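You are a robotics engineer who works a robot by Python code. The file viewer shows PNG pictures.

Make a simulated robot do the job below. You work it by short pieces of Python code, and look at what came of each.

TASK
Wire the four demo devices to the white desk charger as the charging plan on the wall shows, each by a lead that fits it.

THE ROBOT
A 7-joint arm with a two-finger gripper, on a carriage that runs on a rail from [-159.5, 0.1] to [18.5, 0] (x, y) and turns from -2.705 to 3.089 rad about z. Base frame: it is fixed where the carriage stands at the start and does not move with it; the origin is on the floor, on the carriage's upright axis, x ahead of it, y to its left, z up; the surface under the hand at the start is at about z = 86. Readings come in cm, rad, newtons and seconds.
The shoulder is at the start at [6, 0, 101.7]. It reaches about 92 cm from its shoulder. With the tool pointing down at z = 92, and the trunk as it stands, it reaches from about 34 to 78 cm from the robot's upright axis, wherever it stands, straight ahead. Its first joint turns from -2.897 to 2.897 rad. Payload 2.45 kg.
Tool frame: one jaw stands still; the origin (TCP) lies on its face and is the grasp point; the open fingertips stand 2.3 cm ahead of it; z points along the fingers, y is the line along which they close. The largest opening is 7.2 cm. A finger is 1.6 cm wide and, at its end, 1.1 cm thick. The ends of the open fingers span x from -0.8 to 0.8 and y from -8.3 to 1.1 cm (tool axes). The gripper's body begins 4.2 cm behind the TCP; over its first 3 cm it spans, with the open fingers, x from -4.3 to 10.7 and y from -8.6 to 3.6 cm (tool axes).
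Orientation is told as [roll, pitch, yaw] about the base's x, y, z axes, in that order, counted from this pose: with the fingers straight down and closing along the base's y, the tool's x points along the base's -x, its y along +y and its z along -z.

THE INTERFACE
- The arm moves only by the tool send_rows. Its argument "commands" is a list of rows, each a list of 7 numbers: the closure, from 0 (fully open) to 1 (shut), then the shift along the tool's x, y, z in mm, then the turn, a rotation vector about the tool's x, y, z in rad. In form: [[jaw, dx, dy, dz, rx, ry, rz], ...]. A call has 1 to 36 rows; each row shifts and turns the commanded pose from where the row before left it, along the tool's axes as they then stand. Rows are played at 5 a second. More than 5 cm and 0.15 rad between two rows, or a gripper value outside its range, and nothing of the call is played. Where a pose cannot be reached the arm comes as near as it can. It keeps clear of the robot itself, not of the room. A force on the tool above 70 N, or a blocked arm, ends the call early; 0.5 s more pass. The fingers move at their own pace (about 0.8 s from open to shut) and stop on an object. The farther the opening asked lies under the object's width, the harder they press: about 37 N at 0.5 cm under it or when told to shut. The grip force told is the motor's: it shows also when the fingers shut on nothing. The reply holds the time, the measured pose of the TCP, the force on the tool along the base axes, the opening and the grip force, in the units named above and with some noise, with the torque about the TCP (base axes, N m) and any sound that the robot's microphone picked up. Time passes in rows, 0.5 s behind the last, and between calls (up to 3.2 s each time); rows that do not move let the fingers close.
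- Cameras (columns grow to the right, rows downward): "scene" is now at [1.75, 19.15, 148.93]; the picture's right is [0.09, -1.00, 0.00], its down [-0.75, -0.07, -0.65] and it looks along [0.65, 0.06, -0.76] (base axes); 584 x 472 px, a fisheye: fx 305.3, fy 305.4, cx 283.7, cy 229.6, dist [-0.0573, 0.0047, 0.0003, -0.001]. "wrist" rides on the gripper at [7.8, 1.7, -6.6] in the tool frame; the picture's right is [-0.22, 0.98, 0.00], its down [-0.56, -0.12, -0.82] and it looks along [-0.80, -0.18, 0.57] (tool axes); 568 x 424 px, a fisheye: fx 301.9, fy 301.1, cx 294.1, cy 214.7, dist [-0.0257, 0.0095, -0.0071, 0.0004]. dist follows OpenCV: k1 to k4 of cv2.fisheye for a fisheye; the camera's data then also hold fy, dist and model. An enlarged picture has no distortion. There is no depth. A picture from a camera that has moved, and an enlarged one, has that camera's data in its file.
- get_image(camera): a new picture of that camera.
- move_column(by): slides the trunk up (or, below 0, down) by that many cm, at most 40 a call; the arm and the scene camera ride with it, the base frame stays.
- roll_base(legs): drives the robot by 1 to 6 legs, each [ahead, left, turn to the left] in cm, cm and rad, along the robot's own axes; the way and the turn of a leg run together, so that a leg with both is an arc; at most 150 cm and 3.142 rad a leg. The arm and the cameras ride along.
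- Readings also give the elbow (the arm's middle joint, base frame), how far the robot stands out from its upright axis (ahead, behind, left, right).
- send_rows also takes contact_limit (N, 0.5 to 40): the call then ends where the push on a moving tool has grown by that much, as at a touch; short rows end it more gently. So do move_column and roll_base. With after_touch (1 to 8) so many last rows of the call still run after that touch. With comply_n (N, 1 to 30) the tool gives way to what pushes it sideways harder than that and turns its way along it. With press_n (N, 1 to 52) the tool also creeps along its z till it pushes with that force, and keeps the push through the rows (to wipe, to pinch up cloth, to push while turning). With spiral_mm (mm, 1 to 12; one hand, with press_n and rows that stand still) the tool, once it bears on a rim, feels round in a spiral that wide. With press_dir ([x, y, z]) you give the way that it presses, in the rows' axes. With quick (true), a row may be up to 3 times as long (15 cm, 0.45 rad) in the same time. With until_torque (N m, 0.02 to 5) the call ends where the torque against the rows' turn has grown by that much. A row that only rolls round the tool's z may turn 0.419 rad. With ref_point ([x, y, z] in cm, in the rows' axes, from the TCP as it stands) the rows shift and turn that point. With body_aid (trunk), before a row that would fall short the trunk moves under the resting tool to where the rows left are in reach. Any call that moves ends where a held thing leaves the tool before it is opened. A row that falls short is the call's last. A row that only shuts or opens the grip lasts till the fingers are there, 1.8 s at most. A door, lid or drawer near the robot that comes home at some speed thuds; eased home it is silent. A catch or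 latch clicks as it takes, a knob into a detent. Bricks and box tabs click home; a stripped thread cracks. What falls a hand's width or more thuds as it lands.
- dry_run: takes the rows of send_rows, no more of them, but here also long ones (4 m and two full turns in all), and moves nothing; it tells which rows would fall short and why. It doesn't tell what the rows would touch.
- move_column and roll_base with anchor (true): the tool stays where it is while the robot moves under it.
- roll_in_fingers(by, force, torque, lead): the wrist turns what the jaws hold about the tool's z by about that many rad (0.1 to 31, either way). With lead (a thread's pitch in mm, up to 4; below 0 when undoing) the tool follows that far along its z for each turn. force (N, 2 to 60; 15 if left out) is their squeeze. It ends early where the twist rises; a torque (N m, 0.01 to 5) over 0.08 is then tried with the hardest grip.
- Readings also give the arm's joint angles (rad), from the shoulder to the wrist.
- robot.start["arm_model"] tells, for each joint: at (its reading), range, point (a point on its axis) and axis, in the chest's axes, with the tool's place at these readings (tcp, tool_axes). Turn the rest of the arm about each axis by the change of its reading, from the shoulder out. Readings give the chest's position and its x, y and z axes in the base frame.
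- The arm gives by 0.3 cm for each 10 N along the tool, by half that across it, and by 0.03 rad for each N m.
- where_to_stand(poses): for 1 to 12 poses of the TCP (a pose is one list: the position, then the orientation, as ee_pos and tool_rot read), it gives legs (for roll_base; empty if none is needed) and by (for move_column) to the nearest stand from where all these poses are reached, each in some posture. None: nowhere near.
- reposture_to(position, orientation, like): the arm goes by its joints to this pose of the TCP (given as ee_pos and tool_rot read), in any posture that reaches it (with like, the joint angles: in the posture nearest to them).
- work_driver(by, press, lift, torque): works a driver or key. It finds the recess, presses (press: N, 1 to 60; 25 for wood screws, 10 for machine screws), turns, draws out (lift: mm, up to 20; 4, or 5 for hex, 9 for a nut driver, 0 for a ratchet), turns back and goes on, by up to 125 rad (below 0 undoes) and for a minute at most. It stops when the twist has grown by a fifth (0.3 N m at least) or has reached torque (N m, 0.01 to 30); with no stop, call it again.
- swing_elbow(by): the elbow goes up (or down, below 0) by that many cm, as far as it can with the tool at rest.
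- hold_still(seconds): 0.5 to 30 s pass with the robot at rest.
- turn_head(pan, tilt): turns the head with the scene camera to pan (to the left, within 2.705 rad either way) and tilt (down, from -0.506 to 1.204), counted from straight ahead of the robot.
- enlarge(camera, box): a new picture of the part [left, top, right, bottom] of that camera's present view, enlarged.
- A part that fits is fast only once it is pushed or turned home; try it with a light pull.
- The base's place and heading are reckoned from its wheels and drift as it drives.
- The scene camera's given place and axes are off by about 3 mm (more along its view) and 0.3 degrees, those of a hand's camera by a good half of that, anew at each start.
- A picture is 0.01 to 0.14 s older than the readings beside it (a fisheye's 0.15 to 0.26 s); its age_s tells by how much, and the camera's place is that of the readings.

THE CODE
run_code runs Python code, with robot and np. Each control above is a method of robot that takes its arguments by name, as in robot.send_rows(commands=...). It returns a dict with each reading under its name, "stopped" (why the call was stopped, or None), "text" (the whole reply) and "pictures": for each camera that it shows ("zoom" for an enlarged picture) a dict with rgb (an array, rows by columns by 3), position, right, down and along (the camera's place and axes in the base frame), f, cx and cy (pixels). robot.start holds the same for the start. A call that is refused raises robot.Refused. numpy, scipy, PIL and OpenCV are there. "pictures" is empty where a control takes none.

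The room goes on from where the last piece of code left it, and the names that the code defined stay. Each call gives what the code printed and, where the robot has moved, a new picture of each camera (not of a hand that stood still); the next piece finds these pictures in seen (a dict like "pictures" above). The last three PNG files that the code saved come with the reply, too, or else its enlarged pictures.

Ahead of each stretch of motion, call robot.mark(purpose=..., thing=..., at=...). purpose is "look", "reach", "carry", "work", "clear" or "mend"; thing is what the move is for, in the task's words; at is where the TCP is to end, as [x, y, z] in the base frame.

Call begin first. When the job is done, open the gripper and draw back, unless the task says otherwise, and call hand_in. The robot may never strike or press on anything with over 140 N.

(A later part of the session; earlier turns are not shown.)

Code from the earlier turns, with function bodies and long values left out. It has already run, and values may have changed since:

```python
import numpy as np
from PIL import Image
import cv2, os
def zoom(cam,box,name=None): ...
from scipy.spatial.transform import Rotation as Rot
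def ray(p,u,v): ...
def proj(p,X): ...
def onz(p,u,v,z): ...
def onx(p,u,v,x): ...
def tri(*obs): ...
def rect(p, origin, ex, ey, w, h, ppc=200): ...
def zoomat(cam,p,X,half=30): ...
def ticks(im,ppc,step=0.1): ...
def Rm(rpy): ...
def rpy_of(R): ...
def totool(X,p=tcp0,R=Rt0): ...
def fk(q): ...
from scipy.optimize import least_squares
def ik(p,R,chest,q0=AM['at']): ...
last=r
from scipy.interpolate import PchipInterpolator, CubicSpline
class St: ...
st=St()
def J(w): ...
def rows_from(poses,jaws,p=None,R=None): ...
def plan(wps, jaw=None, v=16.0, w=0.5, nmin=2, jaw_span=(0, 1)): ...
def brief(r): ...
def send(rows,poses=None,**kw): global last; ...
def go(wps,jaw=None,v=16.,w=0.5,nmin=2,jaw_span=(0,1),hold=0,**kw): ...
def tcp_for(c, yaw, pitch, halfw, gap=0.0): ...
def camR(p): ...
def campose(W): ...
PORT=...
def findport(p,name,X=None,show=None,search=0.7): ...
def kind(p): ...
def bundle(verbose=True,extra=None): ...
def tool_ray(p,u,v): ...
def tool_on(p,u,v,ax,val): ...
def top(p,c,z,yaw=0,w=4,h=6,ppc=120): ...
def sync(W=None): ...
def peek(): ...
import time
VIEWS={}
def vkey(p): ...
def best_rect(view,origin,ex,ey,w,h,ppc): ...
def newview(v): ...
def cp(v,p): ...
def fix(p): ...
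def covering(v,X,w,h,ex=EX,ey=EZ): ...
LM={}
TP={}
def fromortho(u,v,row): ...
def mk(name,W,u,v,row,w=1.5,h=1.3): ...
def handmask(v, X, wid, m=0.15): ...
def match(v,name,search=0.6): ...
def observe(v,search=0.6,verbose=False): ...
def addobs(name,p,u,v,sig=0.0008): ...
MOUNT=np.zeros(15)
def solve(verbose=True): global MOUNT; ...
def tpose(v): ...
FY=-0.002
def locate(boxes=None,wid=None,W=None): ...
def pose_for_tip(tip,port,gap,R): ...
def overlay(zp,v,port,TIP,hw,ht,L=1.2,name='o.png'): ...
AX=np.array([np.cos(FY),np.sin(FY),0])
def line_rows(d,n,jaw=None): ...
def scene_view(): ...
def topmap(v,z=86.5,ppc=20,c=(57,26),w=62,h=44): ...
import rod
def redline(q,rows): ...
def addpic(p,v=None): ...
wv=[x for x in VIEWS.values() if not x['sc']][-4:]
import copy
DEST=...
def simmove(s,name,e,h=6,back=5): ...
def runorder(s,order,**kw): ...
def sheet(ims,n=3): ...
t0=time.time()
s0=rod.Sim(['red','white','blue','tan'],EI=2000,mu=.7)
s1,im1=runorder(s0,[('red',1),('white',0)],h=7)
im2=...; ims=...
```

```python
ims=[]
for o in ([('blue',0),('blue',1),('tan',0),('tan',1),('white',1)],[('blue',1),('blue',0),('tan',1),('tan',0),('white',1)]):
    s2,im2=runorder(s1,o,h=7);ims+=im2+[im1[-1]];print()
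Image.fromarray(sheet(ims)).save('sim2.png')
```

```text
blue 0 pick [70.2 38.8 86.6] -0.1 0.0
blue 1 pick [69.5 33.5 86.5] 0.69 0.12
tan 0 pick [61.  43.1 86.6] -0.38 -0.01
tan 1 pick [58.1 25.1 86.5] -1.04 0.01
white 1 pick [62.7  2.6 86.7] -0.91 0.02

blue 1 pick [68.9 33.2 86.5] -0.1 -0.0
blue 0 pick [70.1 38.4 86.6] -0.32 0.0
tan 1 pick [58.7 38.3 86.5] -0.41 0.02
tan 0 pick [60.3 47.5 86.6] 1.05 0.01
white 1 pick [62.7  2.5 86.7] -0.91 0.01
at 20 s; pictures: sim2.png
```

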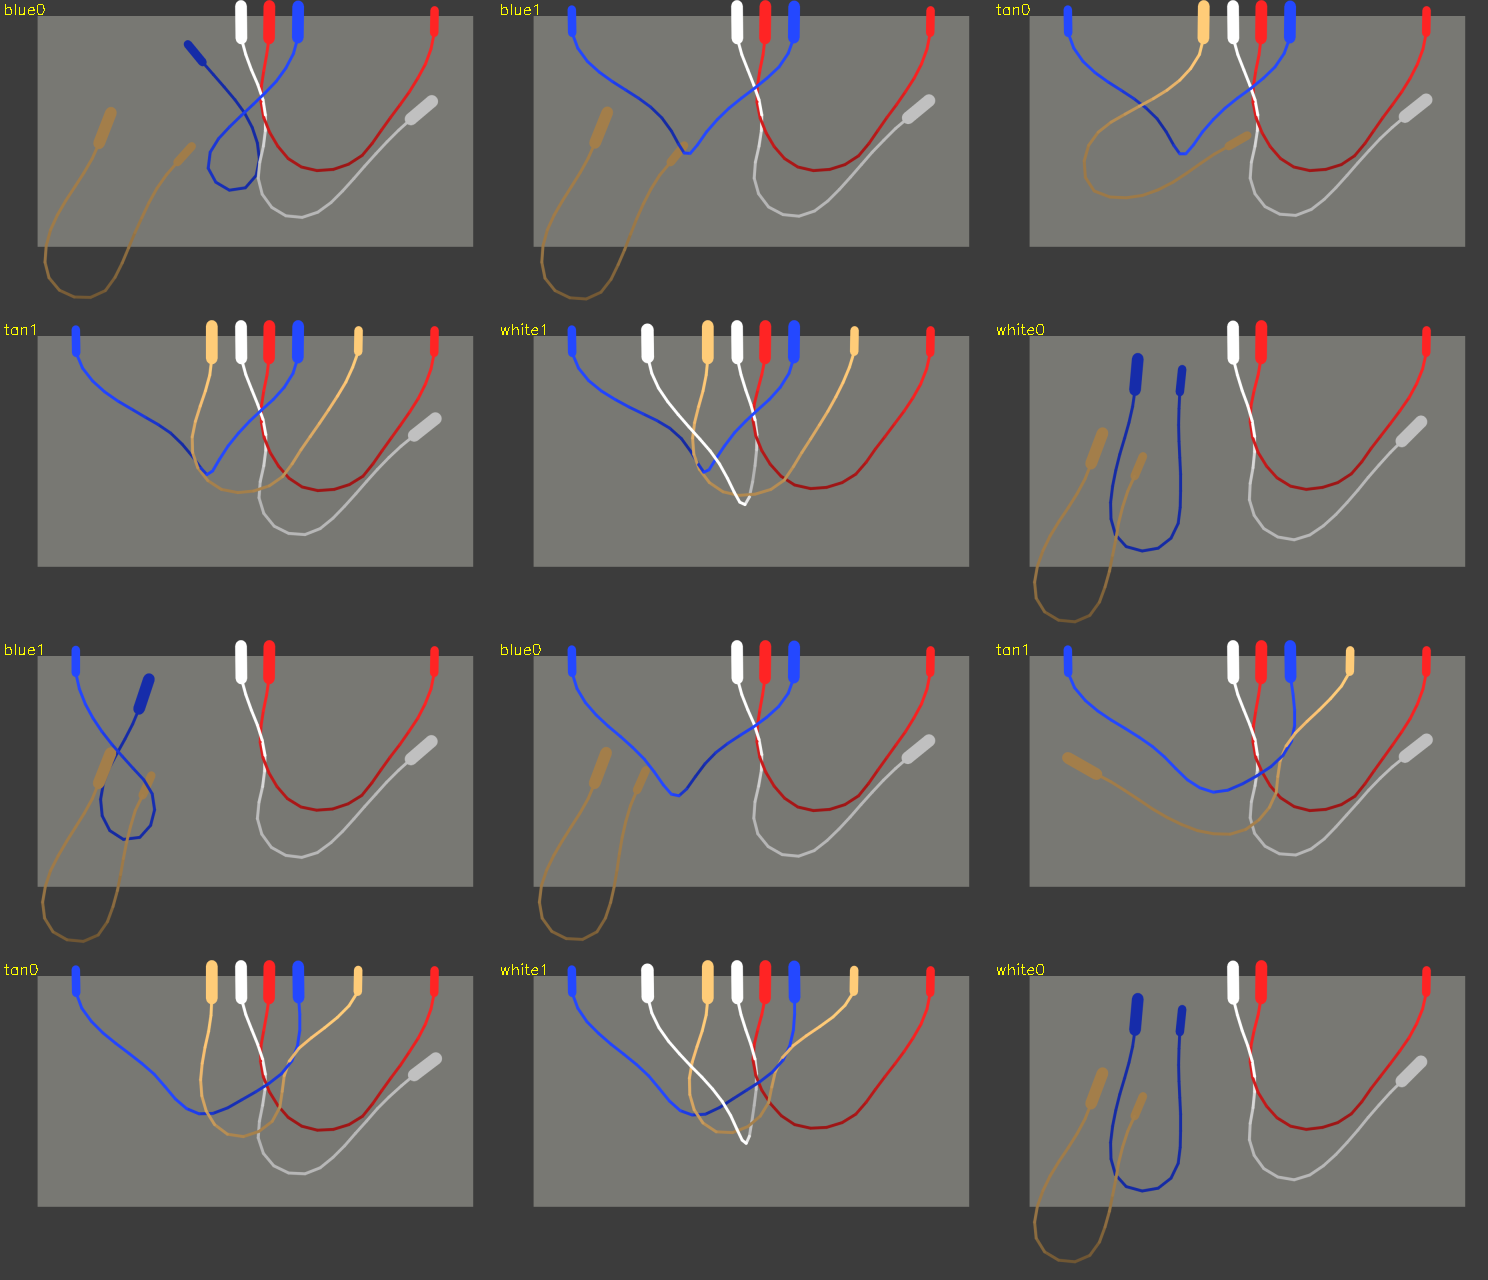

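```python
def locate(boxes=None,wid=None,auto=True):
    W=robot.get_image(camera='wrist')['pictures']['wrist']
    for _ in range(6):
        W_=robot.get_image(camera='wrist')['pictures']['wrist']
        same=vkey(W_)==vkey(W);W=W_
        if same: break
    v={'pics':[W],'obs':{}};newview(v);VIEWS[vkey(W)]=v;v['wid']=last['gripper_width'] if wid is None else wid
    wr,wt=MOUNT[:3],MOUNT[3:6]
    ob=v['o0']+v['C0']@wt;Cb=v['C0']@Rot.from_rotvec(wr).as_matrix();v['o'],v['C']=ob,Cb
    boxes=list(boxes or [])
    if auto:
        q=cp(v,W);pts=[]
        for n in list(TP)+list(PORT):
            if (LM[n]-v['o'])@v['C'][:,2]<1 or handmask(v,LM[n],v['wid'],0.2): continue
            uv=proj(q,LM[n])[0]
            if 12<uv[0]<556 and 12<uv[1]<412: pts.append(uv)
        pts=np.array(pts).reshape(-1,2)
        for _ in range(4):
            if len(pts)==0: break
            cs=np.clip(np.array([(a+b)/2 for a in pts for b in pts]),75,[493,349]);cov=np.abs(cs[:,None]-pts[None]).max(2)<56
            i=cov.sum(1).argmax()
            if cov[i].sum()==0: cov=np.abs(cs[:,None]-pts[None]).max(2)<70;i=cov.sum(1).argmax()
            boxes.append(np.r_[cs[i]-75,cs[i]+75]);pts=pts[~cov[i]]
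    for b in boxes: v['pics'].append(zoom('wrist',b))
    for srch in (0.6,0.25):
        observe(v,srch)
        if len(v['obs'])==0: print('no marks');break
        X=np.array([LM[n] for n in v['obs']]);dd=np.array([o[0] for o in v['obs'].values()]);sg=np.array([o[1] for o in v['obs'].values()])
        def f(e,raw=False):
            d=(X-ob-e[:3])@(Rot.from_rotvec(e[3:]).as_matrix()@Cb);d/=np.linalg.norm(d,axis=1)[:,None];r=(d-dd)/sg[:,None];n=np.linalg.norm(r,axis=1)[:,None]
            if raw: return n[:,0]*sg
            return np.r_[(r/(1+(n/2.5)**2)**0.35).ravel(),e/[.12,.12,.1,.002,.002,.002]]
        s=least_squares(f,np.zeros(6),x_scale=[.1]*3+[.002]*3);e=s.x
        v['o'],v['C'],v['e']=ob+e[:3],Rot.from_rotvec(e[3:]).as_matrix()@Cb,e
    p,R=tpose(v)
    if len(v['obs']):
        sd=np.sqrt(np.diag(np.linalg.inv(s.jac.T@s.jac)));n=f(e,True)
        print('   marks',len(n),'med/max mrad',round(np.median(n)*1e3,2),round(n.max()*1e3,2),'sd',sd[:3],'e',e[:3])
    print('   located',p,rpy_of(R),'minus cmd',p-st.p,rpy_of(R)-rpy_of(st.R))
    return v,p,R
def vzoom(v,X,half=47):
    q=cp(v,v['pics'][0]);z=zoomat('scene' if v['sc'] else 'wrist',q,X,half);v['pics'].append(z);return cp(v,z)
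v,p,R=locate()
q=vzoom(v,[67.3,18.9,86.6])
Image.fromarray(np.hstack([top(q,[67.2,18.9],86.7,0.15,4,5.5,130),cv2.resize(q['rgb'],(715,715))])).save('t.png')
```

```text
marks 19 med/max mrad 0.29 1.08 sd [0.008 0.005 0.007] e [-0.158  0.009 -0.001]
   located [71.868 24.22  92.383] [ 0.005 -0.008 -0.003] minus cmd [ 0.187 -0.027 -0.004] [ 0.001 -0.007  0.001]
at 20 s; pictures: t.png
```

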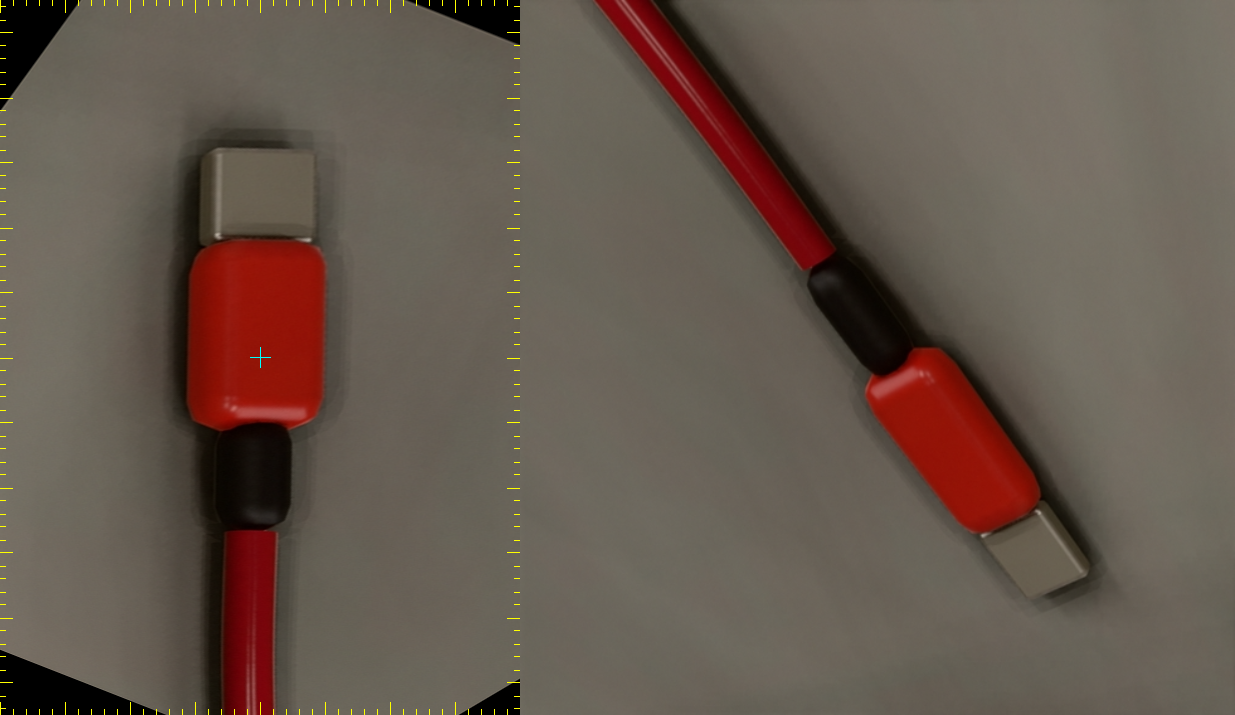

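```python
ZT=85.98
robot.mark(purpose='clear',thing="red lead's USB-A plug",at=[71.3,24.3,93.9])
r=send([[J(2.25),0,0,0,0,0,0],[J(2.25),0.5,0.8,0,0,0,0]])
ph,Rh=tcp_for([67.05,18.9,ZT+2.6],0.14,0,0.48,0.45)
robot.mark(purpose='reach',thing="red lead's USB-C plug",at=[float(ph[0]),float(ph[1]),88.3])
r=go([([71.2,24.3,93.8],None),([68.6,21.2,94.0],[0,0,0.08]),(ph,Rh)],v=9)
v,p,R=locate()
q=vzoom(v,[67.3,18.9,86.6])
Image.fromarray(np.hstack([top(q,[67.1,18.9],86.7,0.14,4,5.5,130),cv2.resize(q['rgb'],(715,715))])).save('t.png')
```

```text
t 21.8 pos [71.55, 24.28, 92.5] rot [-0.004, 0.0, 0.0] F [0.8, 0.7, -0.2] T [-0.01, -0.03, 0.02] w 2.28 gf 0.0 stopped: None
   > joints allow a turn about the tool's z of: [4.712, -3.665]
   cmd [71.631 24.327 92.387] [ 0.004 -0.001 -0.004]
t 23.7 pos [66.96, 19.87, 90.95] rot [-0.002, -0.005, 0.141] F [-1.3, 0.4, 0.1] T [-0.03, 0.02, -0.05] w 2.28 gf 0.0 stopped: None
   > joints allow a turn about the tool's z of: [5.061, -3.665]
   cmd [66.92  19.821 90.88 ] [0.   0.   0.14]
   marks 18 med/max mrad 0.34 2.81 sd [0.01  0.008 0.016] e [-0.084  0.092  0.069]
   located [66.905 19.821 90.992] [-0.    -0.004  0.141] minus cmd [-0.015  0.     0.112] [-0.    -0.004  0.001]
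at 24 s; pictures: scene, wrist, t.png
```

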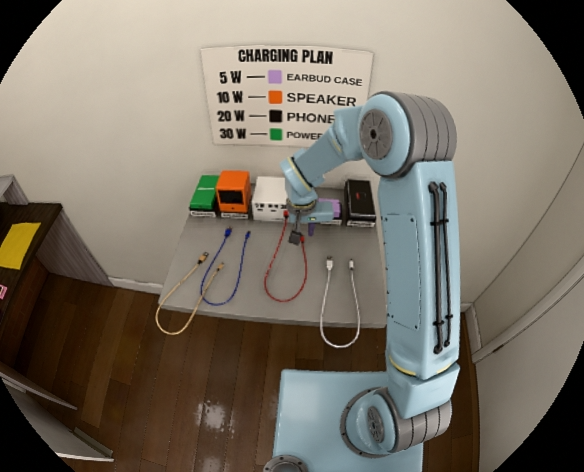

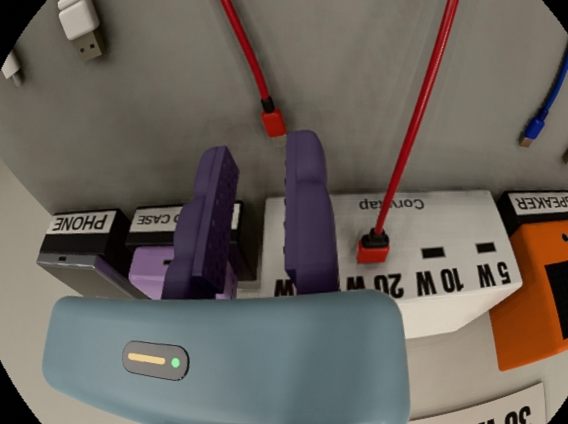

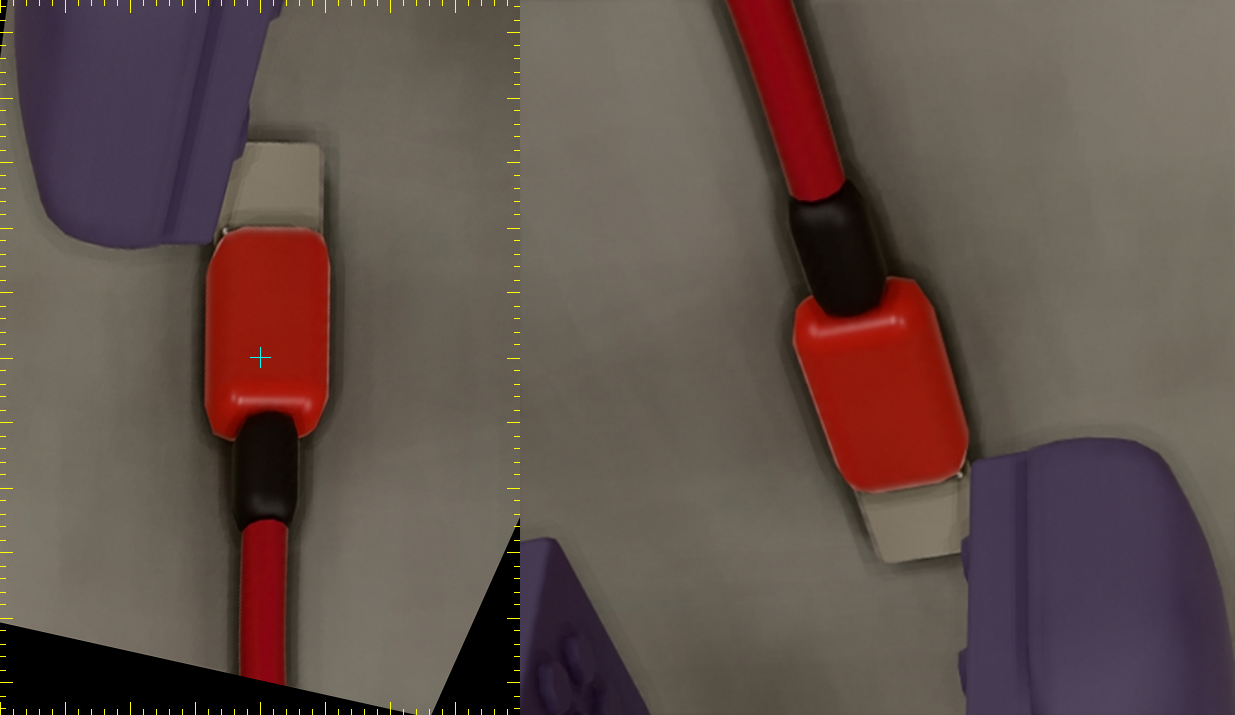

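```python
def grasp(c,yaw,pitch,halfw,gap=0.25,via=[],lift=0.15):
    pg,Rg=tcp_for([c[0],c[1],ZT+0.3],yaw,pitch,halfw,gap)
    rows,poses=plan(via+[(pg,Rg)],v=3.5);jw=st.jaw
    dn=Rg.T@np.array([0,0,-1.])
    rows+=[[jw,*map(float,dn*0.8),0,0,0]]*8
    a=-dn*lift+np.array([0,-max(gap-0.17,0)*10,0])
    rows+=[[J(2*halfw+0.3),*map(float,a),0,0,0],[1,0,0,0,0,0,0]]
    return send(rows,contact_limit=2.5,after_touch=2)
st.p,st.R=p.copy(),R.copy()
r=grasp([67.06,18.85],0.14,0,0.48)
v,p,R=locate()
q=vzoom(v,p+R@[-0.6,-0.55,1.8])
Image.fromarray(np.hstack([top(q,p+R@[0,-0.55,0],86.65,rpy_of(R)[2],4,5.5,130),cv2.resize(q['rgb'],(715,715))])).save('t.png')
```

```text
t 27.4 pos [66.95, 19.41, 88.34] rot [-0.001, 0.006, 0.141] F [-0.4, 0.2, 0.1] T [0.0, -0.01, -0.01] w 0.84 gf 36.8 stopped: None
   > joints allow a turn about the tool's z of: [5.061, -3.665]
   > a touch in row 10; it went on from row 15
   cmd [66.969 19.494 87.955] [0.   0.   0.14]
   marks 14 med/max mrad 0.41 2.29 sd [0.009 0.009 0.02 ] e [-0.156 -0.026  0.021]
   located [66.843 19.374 88.312] [-0.     0.005  0.14 ] minus cmd [-0.126 -0.119  0.357] [-0.     0.005  0.   ]
at 27 s; pictures: scene, wrist, t.png
```

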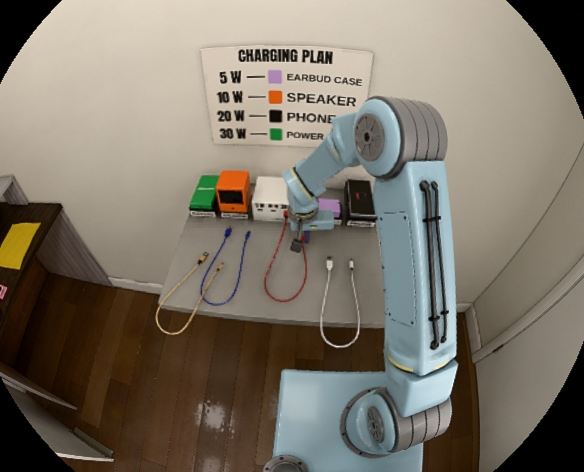

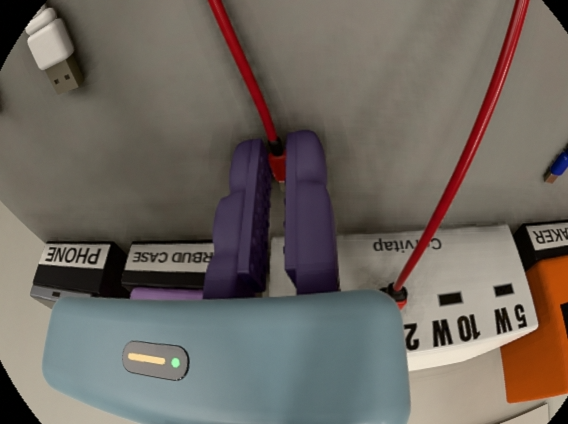

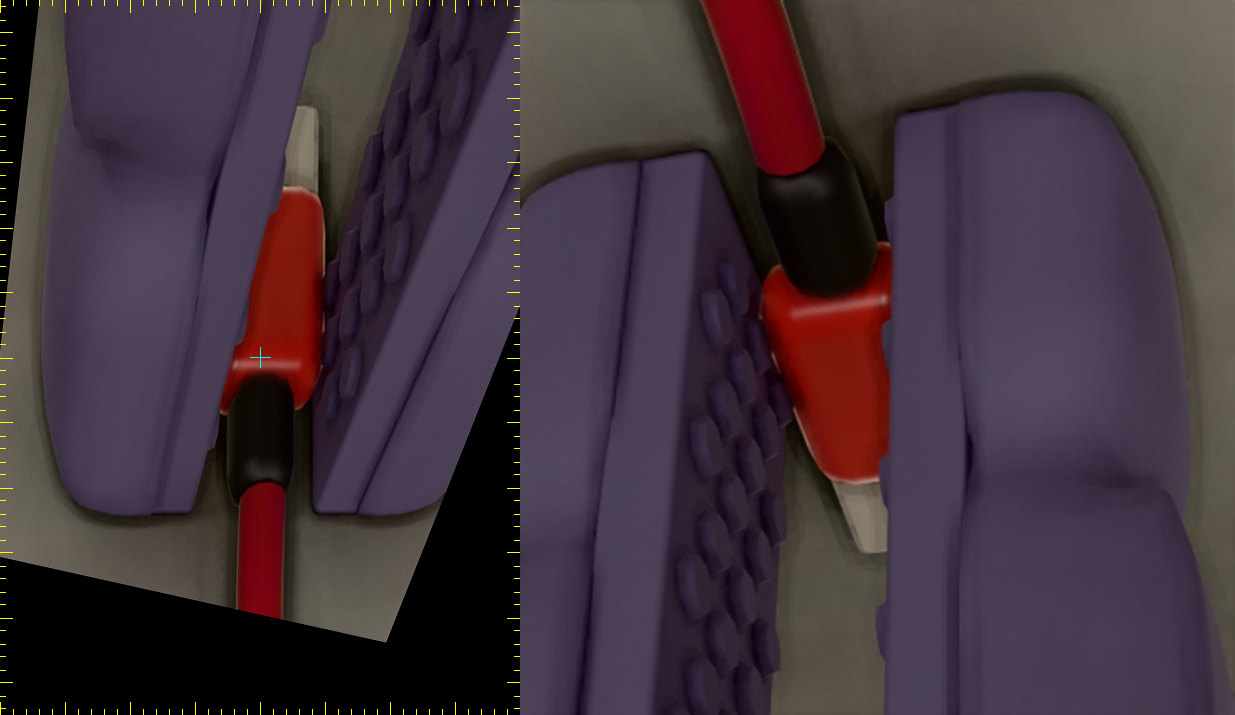

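```python
DZ=np.array([0,0,0.03]);SH=86.2
def pose_for_tip(tip,port,gap,R): return LM[port]+DZ-gap*AX-R@tip
def level(R):
    # tool orientation that keeps the plug as level as it lay, but heading into the ports
    e=rpy_of(R);return Rm([e[0],e[1],FY])
st.p,st.R=p.copy(),R.copy()
TIP=np.array([-1.97,-0.57,0]);TIP[2]=(SH+0.275-(p+R@TIP)[2])/R[2,2];print(TIP)
RI=level(R);pt=pose_for_tip(TIP,'ph',0.5,RI);print(pt)
robot.mark(purpose='carry',thing="red lead's USB-C plug to the phone",at=[float(x) for x in pt+[1.1,0,0]])
r=go([([66.3,18.0,93.3],[0,0,0.1]),([67.3,8.5,95.3],[0,0,0.0]),([69.3,3.6,93.2],RI),(pt,RI)],v=11)
v,p,R=locate()
zp=zoom('wrist',[225,115,320,210]);v['pics'].append(zp);overlay(zp,v,'ph',TIP,0.41,0.12,L=0.66)
```

```text
[-1.97  -0.57   1.828]
[70.576  3.258 92.543]
t 30.8 pos [70.75, 3.32, 92.7] rot [-0.005, 0.0, -0.007] F [-0.5, -0.4, 0.0] T [0.01, -0.02, 0.0] w 0.82 gf 36.6 stopped: None
   > joints allow a turn about the tool's z of: [5.236, -3.491]
   cmd [70.576  3.258 92.543] [-0.     0.005 -0.002]
   marks 4 med/max mrad 0.18 0.23 sd [0.028 0.023 0.022] e [-0.261  0.028  0.065]
   located [70.526  3.323 92.638] [-0.003 -0.    -0.006] minus cmd [-0.05   0.065  0.095] [-0.003 -0.005 -0.004]
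   port minus tip [ 0.544 -0.052 -0.136]
at 31 s; pictures: scene, wrist, o.png
```

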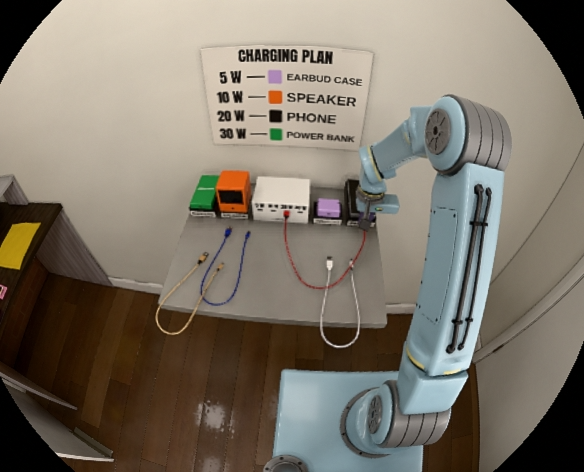

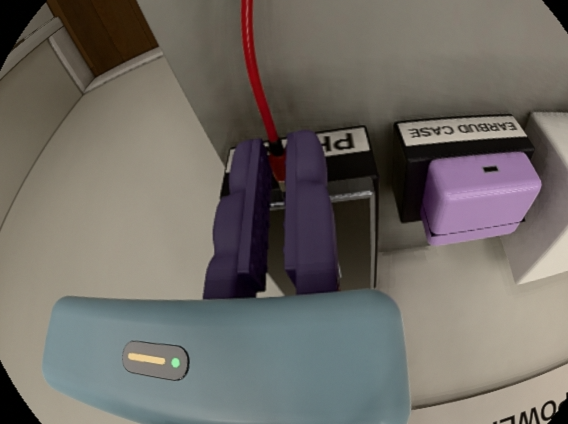

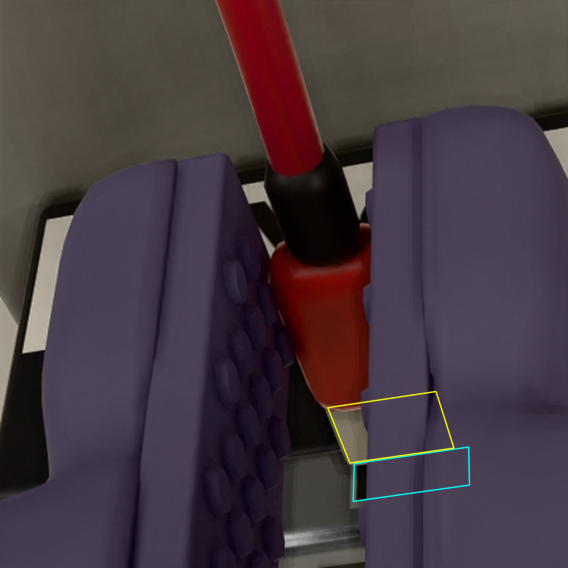

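```python
def feed(port,depth,limit=5):
    # correct sideways while closing in, then feed straight in with a force limit
    tip=st.p+st.R@TIP;d=LM[port]+DZ-tip;gap=d@AX;lat=d-gap*AX;print('   gap',round(gap,3),'lateral',lat)
    a=max(gap-0.25,0.0)
    n=int(np.ceil((gap-a+depth)/0.09))
    rows=line_rows(lat+AX*a,3)+line_rows(AX*(gap-a+depth),n)
    return send(rows,contact_limit=limit)
def depth(port,p,R): d=p+R@TIP-LM[port]-DZ;return d
st.p,st.R=p.copy(),R.copy()
robot.mark(purpose='work',thing="push the red lead's USB-C plug into the phone",at=[float(x) for x in p+AX*1.2])
r=feed('ph',0.35)
v,p,R=locate()
zp=zoom('wrist',[225,115,320,210]);v['pics'].append(zp);overlay(zp,v,'ph',TIP,0.41,0.12,L=0.66)
```

```text
gap 0.544 lateral [-0.    -0.051 -0.106]
t 33.3 pos [71.39, 3.41, 92.55] rot [-0.004, 0.005, -0.006] F [0.4, 0.0, 0.1] T [0.0, 0.01, -0.01] w 0.82 gf 36.6 stopped: stopped in row 10: the force on the tool changed by as much as was asked; the commanded pose now lies on the row's line, as far along as the tool got
   > joints allow a turn about the tool's z of: [5.236, -3.491]
   > stopped in row 10: the force on the tool changed by as much as was asked; the commanded pose now lies on the row's line, as far along as the tool got
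   cmd [71.39  3.41 92.55] [-0.004  0.005 -0.006]
   marks 4 med/max mrad 0.17 0.31 sd [0.026 0.022 0.021] e [-0.192  0.062  0.098]
   located [71.213  3.289 92.484] [-0.002  0.003 -0.007] minus cmd [-0.177 -0.121 -0.066] [ 0.002 -0.002 -0.001]
   port minus tip [-0.137 -0.019  0.025]
at 33 s; pictures: scene, wrist, o.png
```

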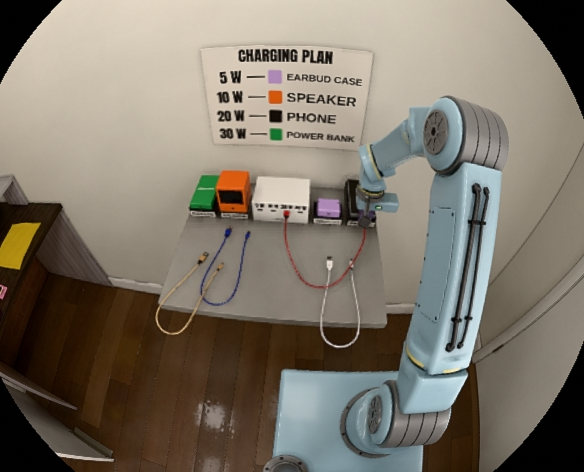

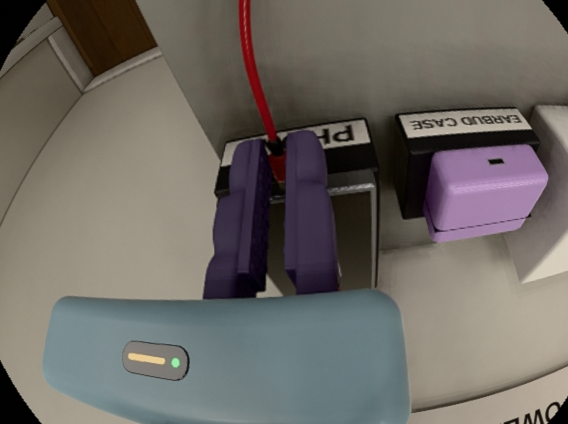

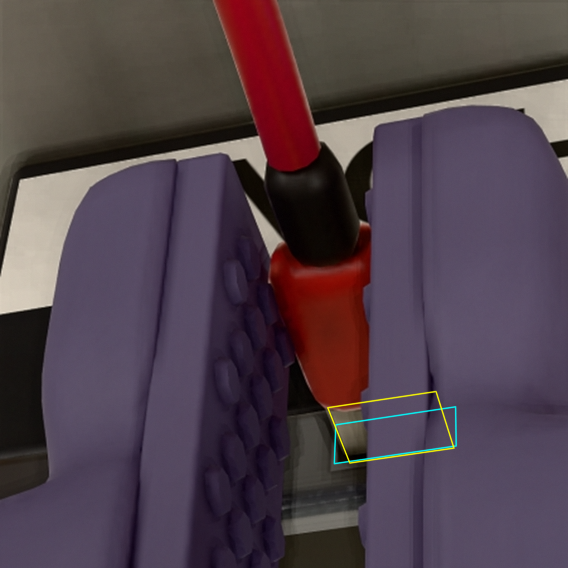

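```python
def press(port,full,extra=0.55,limit=20,lat_gain=0.6):
    d=depth(port,st.p,st.R);dp=d@AX;lat=-(d-dp*AX)*lat_gain
    L=full-dp+extra;n=int(np.ceil(L/0.11))
    return send(line_rows(lat+AX*L/n,1)+line_rows(AX*L*(n-1)/n,n-1)+[[1,0,0,0,0,0,0]],contact_limit=limit)
st.p,st.R=p.copy(),R.copy()
r=press('ph',0.66)
v,p,R=locate()
zp=zoom('wrist',[225,115,320,210]);v['pics'].append(zp);overlay(zp,v,'ph',TIP,0.41,0.12,L=0.66)
```

```text
t 35.6 pos [71.99, 3.42, 92.49] rot [-0.003, 0.018, -0.009] F [-13.1, 0.2, 1.8] T [0.02, 0.25, -0.01] w 0.82 gf 36.8 stopped: None
   > joints allow a turn about the tool's z of: [5.236, -3.491]
   > heard: snap
   cmd [72.286  3.275 92.517] [-0.002  0.003 -0.007]
   marks 4 med/max mrad 0.2 0.28 sd [0.025 0.022 0.02 ] e [-0.103  0.043  0.031]
   located [71.815  3.291 92.512] [-0.002  0.015 -0.01 ] minus cmd [-0.471  0.016 -0.005] [ 0.     0.012 -0.003]
   port minus tip [-0.715 -0.017  0.021]
at 36 s; pictures: scene, wrist, o.png
```

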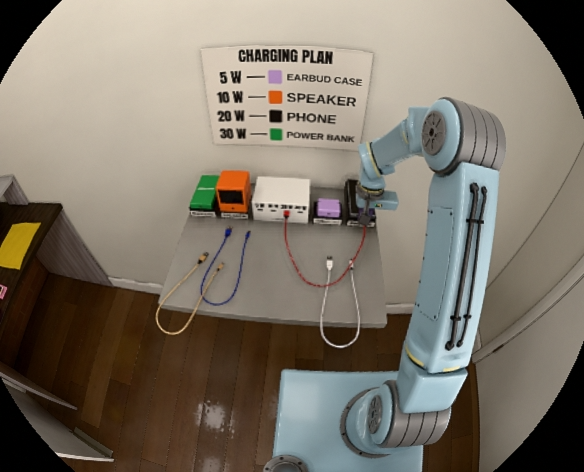

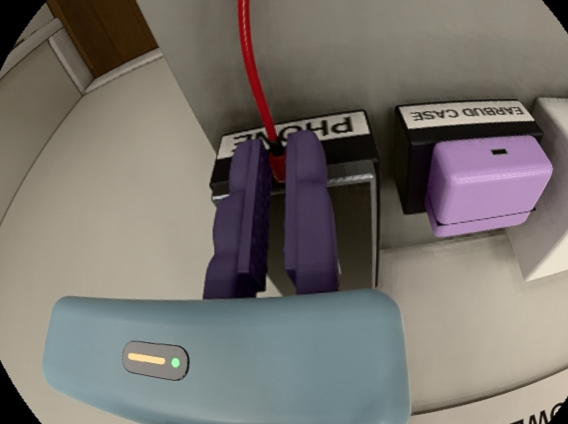

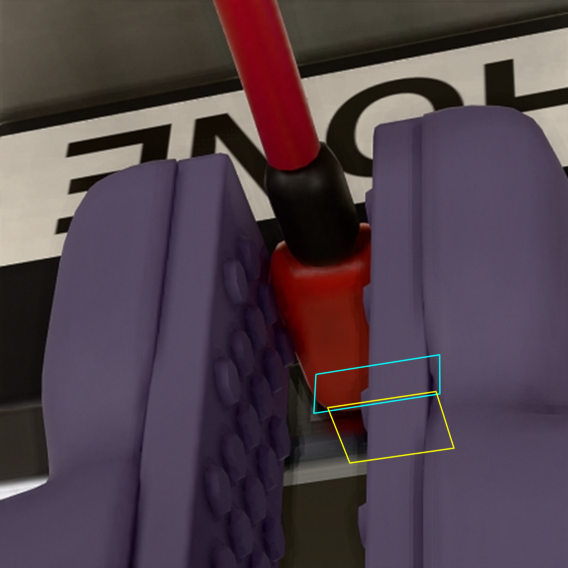

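```python
def pull(p,n_pull=3.2):
    over=(st.p-p)@AX;F=abs(last['ft_force'][0]);k=max(F/max(over,0.05),18)
    return send(line_rows(-AX*(over+n_pull/k),3)+[[1,0,0,0,0,0,0]]*2)
robot.mark(purpose='work',thing="light pull on the red lead's USB-C plug",at=[float(x) for x in p])
r=pull(p)
v,p,R=locate();print('depth',depth('ph',p,R))
def scene_view():
    S=robot.get_image(camera='scene')['pictures']['scene'];v={'pics':[S],'obs':{}};newview(v)
    v['o']=v['o0']+v['C0']@MOUNT[9:12];v['C']=v['C0']@Rot.from_rotvec(MOUNT[6:9]).as_matrix()
    for b in [[145,170,275,300],[260,170,390,300],[145,240,275,370],[260,240,390,370]]: v['pics'].append(zoom('scene',b))
    return v
vs=scene_view();TM=topmap(vs)
Image.fromarray(TM).save('top.png')
```

```text
t 36.7 pos [71.96, 3.41, 92.48] rot [-0.003, 0.008, -0.005] F [-0.4, 2.6, -2.6] T [0.07, 0.06, 0.04] w 0.82 gf 36.9 stopped: None
   > mean force: [-0.09, 2.22, -3.11]
   > joints allow a turn about the tool's z of: [5.236, -3.491]
   cmd [71.7    3.277 92.517] [-0.002  0.003 -0.007]
   marks 4 med/max mrad 0.2 0.28 sd [0.025 0.022 0.021] e [ 0.026 -0.064  0.014]
   located [71.792  3.284 92.507] [-0.002  0.006 -0.007] minus cmd [ 0.092  0.008 -0.01 ] [ 0.001  0.003 -0.   ]
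depth [ 0.71   0.015 -0.038]
at 37 s; pictures: scene, wrist, top.png
```

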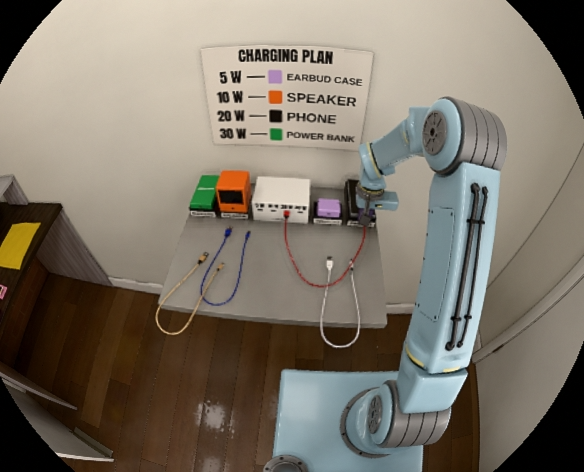

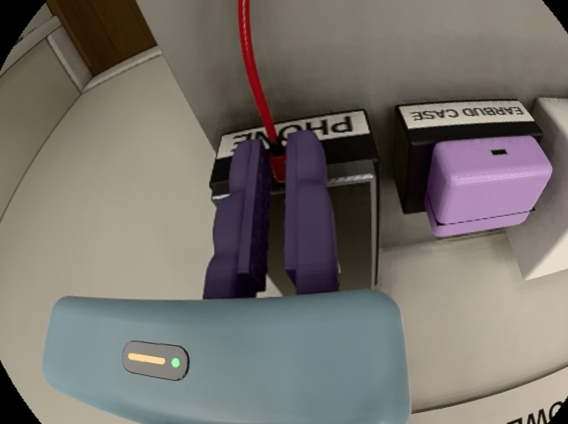

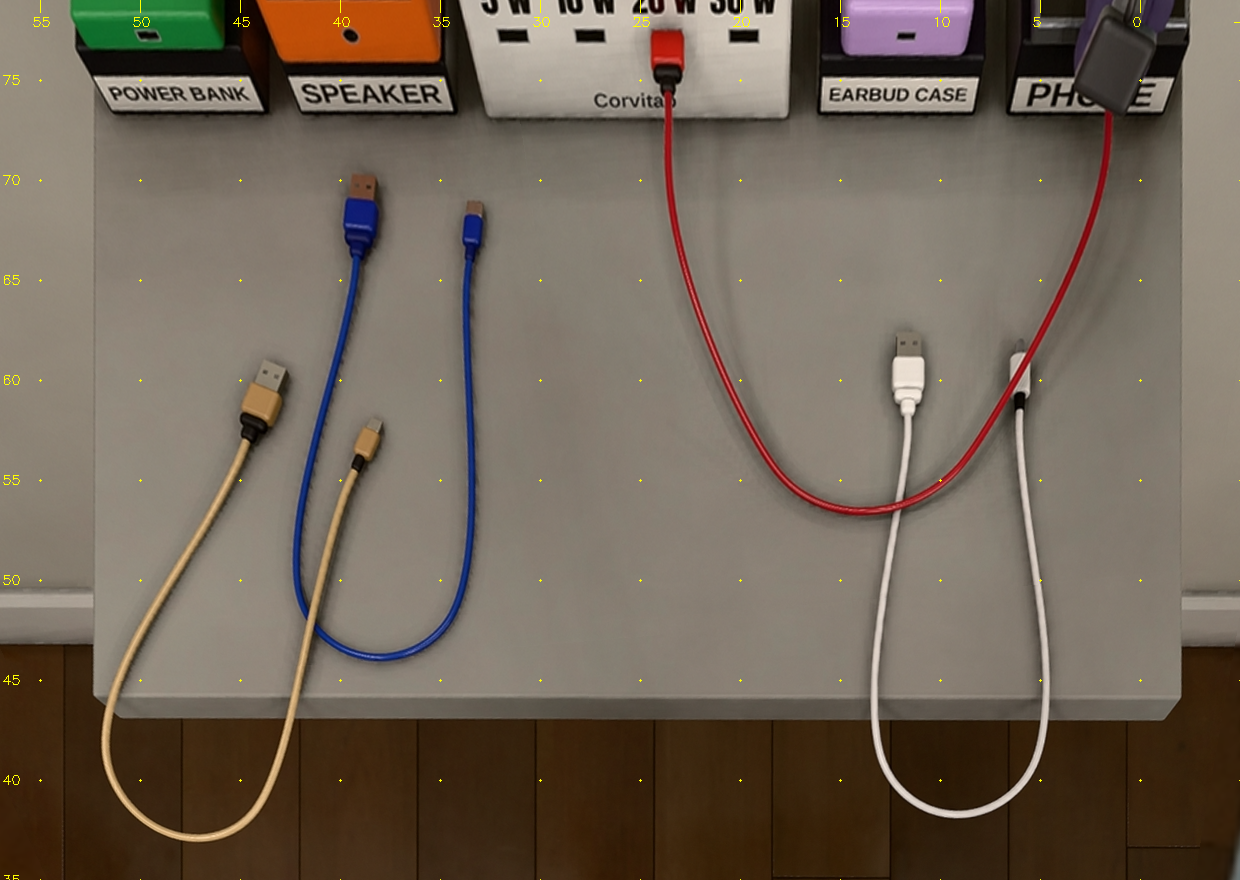

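```python
ims=[]
for mu in (.45,.8):
    sa=rod.Sim(['red','white'],EI=2000,mu=mu);sa.settle(10)
    sa.carry('red',0,[(67,25.3,89.6,.17),(72.5,23.33,90.67,0),(74.25,23.33,90.67,0)],ds=.5)
    sa.carry('red',1,[(68.3,17.7,91.5,.1),(69.3,8,93.5,0),(72.5,2.7,90.7,0),(73.7,2.7,90.7,0)],ds=.5)
    for nm,wp in [('left first',[(62.4,12.5,90.5,0),(62,21,92.5,0),(65,27,92.3,0),(72.5,26.9,90.7,0),(74.25,26.9,90.7,0)]),
                  ('diag',[(64,12.3,90.5,0),(69,21,92.8,0),(71,26.3,92.3,0),(72.5,26.9,90.7,0),(74.25,26.9,90.7,0)]),
                  ('fwd first',[(67,11.8,90,0),(70.5,15,92.5,0),(70.8,25.5,92.8,0),(72.5,26.9,90.7,0),(74.25,26.9,90.7,0)])]:
        s=copy.deepcopy(sa);s.carry('white',0,wp,ds=.4);s.settle(30);print(mu,nm,s.plug('white',1),s.ld['red'].nodes()[17:22].round(1).tolist())
        ims.append(cv2.resize(s.draw()[80:],None,fx=.4,fy=.4,interpolation=cv2.INTER_AREA))
Image.fromarray(sheet(ims)).save('sim.png')
```

```text
0.45 left first (array([62.279,  3.425, 86.707]), np.float64(-0.8831689003835901), np.float64(0.023788990450288365)) [[60.4, 8.3, 88.1], [62.0, 7.1, 88.6], [63.5, 5.9, 89.1], [65.2, 4.9, 89.6], [67.0, 3.9, 90.1]]
0.45 diag (array([63.731,  2.606, 86.706]), np.float64(-0.8442820196411136), np.float64(0.025565196945747017)) [[60.3, 8.2, 88.1], [61.9, 7.0, 88.6], [63.5, 5.9, 89.1], [65.2, 4.8, 89.6], [66.9, 3.9, 90.1]]
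0.45 fwd first (array([65.277,  1.957, 86.706]), np.float64(-0.8025820680863304), np.float64(0.027158481689873157)) [[60.2, 8.0, 88.1], [61.8, 6.9, 88.6], [63.5, 5.8, 89.1], [65.2, 4.7, 89.6], [66.9, 3.8, 90.1]]
0.8 left first (array([61.896,  3.49 , 86.707]), np.float64(-0.8140673972706348), np.float64(0.02524827960993571)) [[60.4, 8.3, 88.1], [62.0, 7.1, 88.6], [63.6, 6.0, 89.1], [65.2, 4.9, 89.6], [67.0, 3.9, 90.1]]
0.8 diag (array([62.498,  3.072, 86.707]), np.float64(-0.8026432355737304), np.float64(0.025994698972873934)) [[60.4, 8.3, 88.1], [61.9, 7.1, 88.6], [63.5, 5.9, 89.1], [65.2, 4.8, 89.6], [67.0, 3.9, 90.1]]
0.8 fwd first (array([63.271,  2.731, 86.707]), np.float64(-0.780052526101831), np.float64(0.026745244505860785)) [[60.3, 8.2, 88.1], [61.9, 7.0, 88.6], [63.5, 5.9, 89.1], [65.2, 4.8, 89.6], [66.9, 3.9, 90.1]]
at 37 s; pictures: sim.png
```

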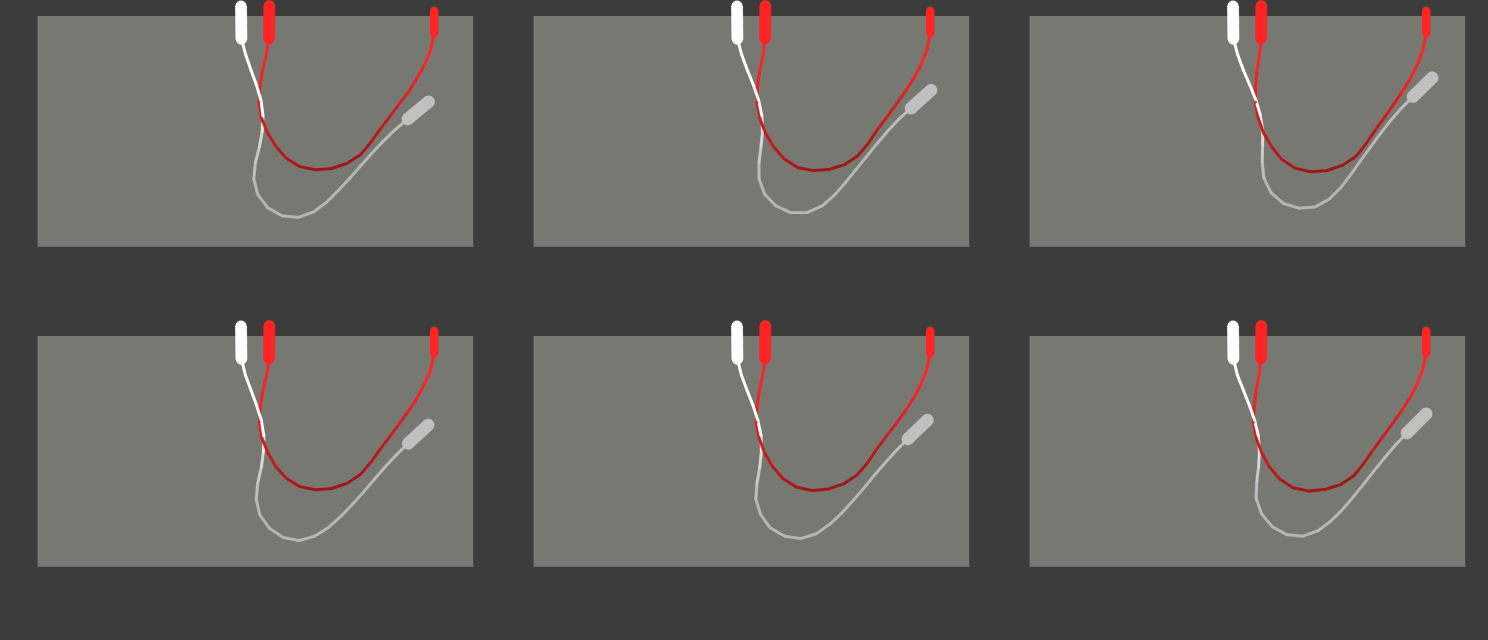

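```python
def carry_chk(s,name,e,wps,ds=.4):
    L=s.ld[name];p_,yw,ro=s.plug(name,e);W=np.array([[*p_,yw]]+[list(w) for w in wps])
    d=np.r_[0,np.cumsum(np.linalg.norm(np.diff(W[:,:3],axis=0),axis=1)+5*np.abs(np.diff(W[:,3])))];f=PchipInterpolator(d,W);out=[]
    for u in np.linspace(0,d[-1],int(d[-1]/ds)+2)[1:]:
        w=f(u);L.hold[e]=(w[:3],Rot.from_euler('ZX',[w[3]+(np.pi if e==0 else 0),np.pi*(abs(ro)>np.pi/2)]).as_matrix());s.step(5)
        Rz=Rot.from_euler('z',w[3]).as_matrix();best=(9,None)
        for n,O in s.ld.items():
            X=O.nodes();P=np.vstack([X[:-1]*(1-t)+X[1:]*t for t in(0,.25,.5,.75)]);ii=np.tile(np.arange(len(X)-1),4);rr=O.rad[ii]
            if n==name: k=(ii>3) if e==0 else (ii<len(X)-5);P=P[k];rr=rr[k]
            Q=(P-w[:3])@Rz;hw=2.1 if e==0 else 1.8;bk=2.35 if e==0 else 1.8
            dd=np.linalg.norm(np.maximum(np.maximum([-bk-.8,-hw,-.4]-Q,Q-[-bk+.8,hw,6]),0),axis=1)-rr
            if dd.min()<best[0]: best=(dd.min(),n)
        out.append((best[0],best[1],w[:3].round(1)))
    s.settle(12);k=int(np.argmin([o[0] for o in out[2:-6]]))+2;print('   least clearance',round(out[k][0],2),out[k][1],out[k][2]);return out
for nm,wp in [('left first',[(62.4,12.5,90.5,0),(62,21,92.5,0),(65,27,92.3,0),(72.5,26.9,90.7,0),(74.25,26.9,90.7,0)]),
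              ('diag',[(64,12.3,90.5,0),(69,21,92.8,0),(71,26.3,92.3,0),(72.5,26.9,90.7,0),(74.25,26.9,90.7,0)]),
              ('fwd',[(66.5,12.5,89.5,0),(70.3,18,92.8,0),(71.2,25.8,93,0),(72,27.1,91.8,0),(72.5,26.9,90.7,0),(74.25,26.9,90.7,0)])]:
    s=copy.deepcopy(sa);print(nm);o=carry_chk(s,'white',0,wp);print([round(float(x[0]),1) for x in o[::3]]);print(s.plug('white',1))
```

```text
left first
   least clearance 0.58 red [68.  27.  91.6]
[2.7, 2.9, 3.1, 3.4, 3.8, 4.0, 3.4, 2.5, 1.4, 1.2, 1.2, 1.1, 0.9, 0.8, 0.8, 0.8, 0.7, 0.9, 0.8, 0.6, 0.6, 0.8, 1.0, 1.0, 1.0]
(array([61.913,  3.669, 86.707]), np.float64(-0.7653807519824823), np.float64(0.02652374933328105))
diag
   least clearance 0.97 red [71.7 26.7 91.4]
[2.8, 3.2, 3.6, 4.1, 4.7, 5.5, 5.1, 4.4, 3.6, 2.9, 2.3, 1.9, 1.7, 1.6, 1.5, 1.4, 1.3, 1.2, 1.0, 1.0, 1.0]
(array([62.515,  3.242, 86.707]), np.float64(-0.7543612592320461), np.float64(0.02722316918964798))
fwd
   least clearance 1.19 red [72.2 27.  91.2]
[2.9, 3.2, 3.5, 4.2, 5.0, 5.9, 6.0, 5.6, 4.8, 4.2, 3.4, 2.7, 2.0, 1.8, 1.8, 1.8, 1.8, 1.8, 1.7, 1.2, 1.0, 1.0]
(array([62.997,  3.027, 86.707]), np.float64(-0.735441556977769), np.float64(0.027706480244959877))
at 37 s; pictures: none, as the robot has not moved
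```

```python
r=send(line_rows(-AX*0.15,1)+[[1,0,0,0,0,0,0]]*2)
v,p,R=locate();dp=depth('ph',p,R);print('depth',dp)
if r['ft_force'][0]>1.2 and dp[0]>0.62:
    robot.mark(purpose='clear',thing="red lead's USB-C plug",at=[70.8,3.5,94.0])
    r=send([[J(1.9),0,0,0,0,0,0],[J(2.4),0,0.8,0,0,0,0]])
    ph,Rh=tcp_for([59.6,11.62,ZT+3.2],0.0,0,0.8,0.45)
    robot.mark(purpose='reach',thing="white lead's USB-A plug",at=[float(ph[0]),float(ph[1]),88.3])
    r=go([([70.6,3.6,94.0],None),([63,10.8,94.6],[0,0,0]),(ph,Rh)],jaw=J(2.8),v=12)
    v,p,R=locate()
    q=vzoom(v,[60,11.6,86.8])
    Image.fromarray(np.hstack([top(q,[59.6,11.62],86.85,0.0,4,5.5,130),cv2.resize(q['rgb'],(715,715))])).save('t.png')
```

```text
t 37.4 pos [71.94, 3.4, 92.47] rot [-0.001, 0.002, -0.003] F [3.8, 3.0, -3.5] T [0.09, -0.03, 0.03] w 0.82 gf 36.6 stopped: None
   > mean force: [4.02, 3.55, -3.59]
   > joints allow a turn about the tool's z of: [5.236, -3.491]
   cmd [71.55   3.277 92.517] [-0.002  0.003 -0.007]
   marks 4 med/max mrad 0.24 0.49 sd [0.026 0.022 0.022] e [-0.039  0.053 -0.033]
   located [71.773  3.279 92.507] [-0.001  0.002 -0.005] minus cmd [ 0.223  0.002 -0.01 ] [ 0.001 -0.001  0.001]
depth [ 0.699  0.014 -0.032]
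t 39.3 pos [71.59, 3.46, 92.6] rot [0.0, 0.0, -0.003] F [-0.2, 0.5, -0.1] T [0.0, -0.05, -0.01] w 2.4 gf 0.0 stopped: None
   > joints allow a turn about the tool's z of: [5.236, -3.491]
   cmd [71.551  3.357 92.517] [-0.002  0.003 -0.007]
t 41.8 pos [59.63, 12.89, 91.4] rot [0.0, -0.001, 0.007] F [0.2, -0.2, 0.9] T [0.02, 0.0, 0.0] w 2.73 gf 0.1 stopped: None
   > joints allow a turn about the tool's z of: [5.236, -4.014]
   cmd [59.6  12.87 91.48] [-0.  0. -0.]
   marks 16 med/max mrad 0.24 0.92 sd [0.015 0.017 0.03 ] e [ 0.047 -0.008  0.097]
   located [59.734 12.807 91.604] [ 0.    -0.004  0.002] minus cmd [ 0.134 -0.063  0.124] [ 0.    -0.004  0.002]
at 42 s; pictures: scene, wrist, t.png
```

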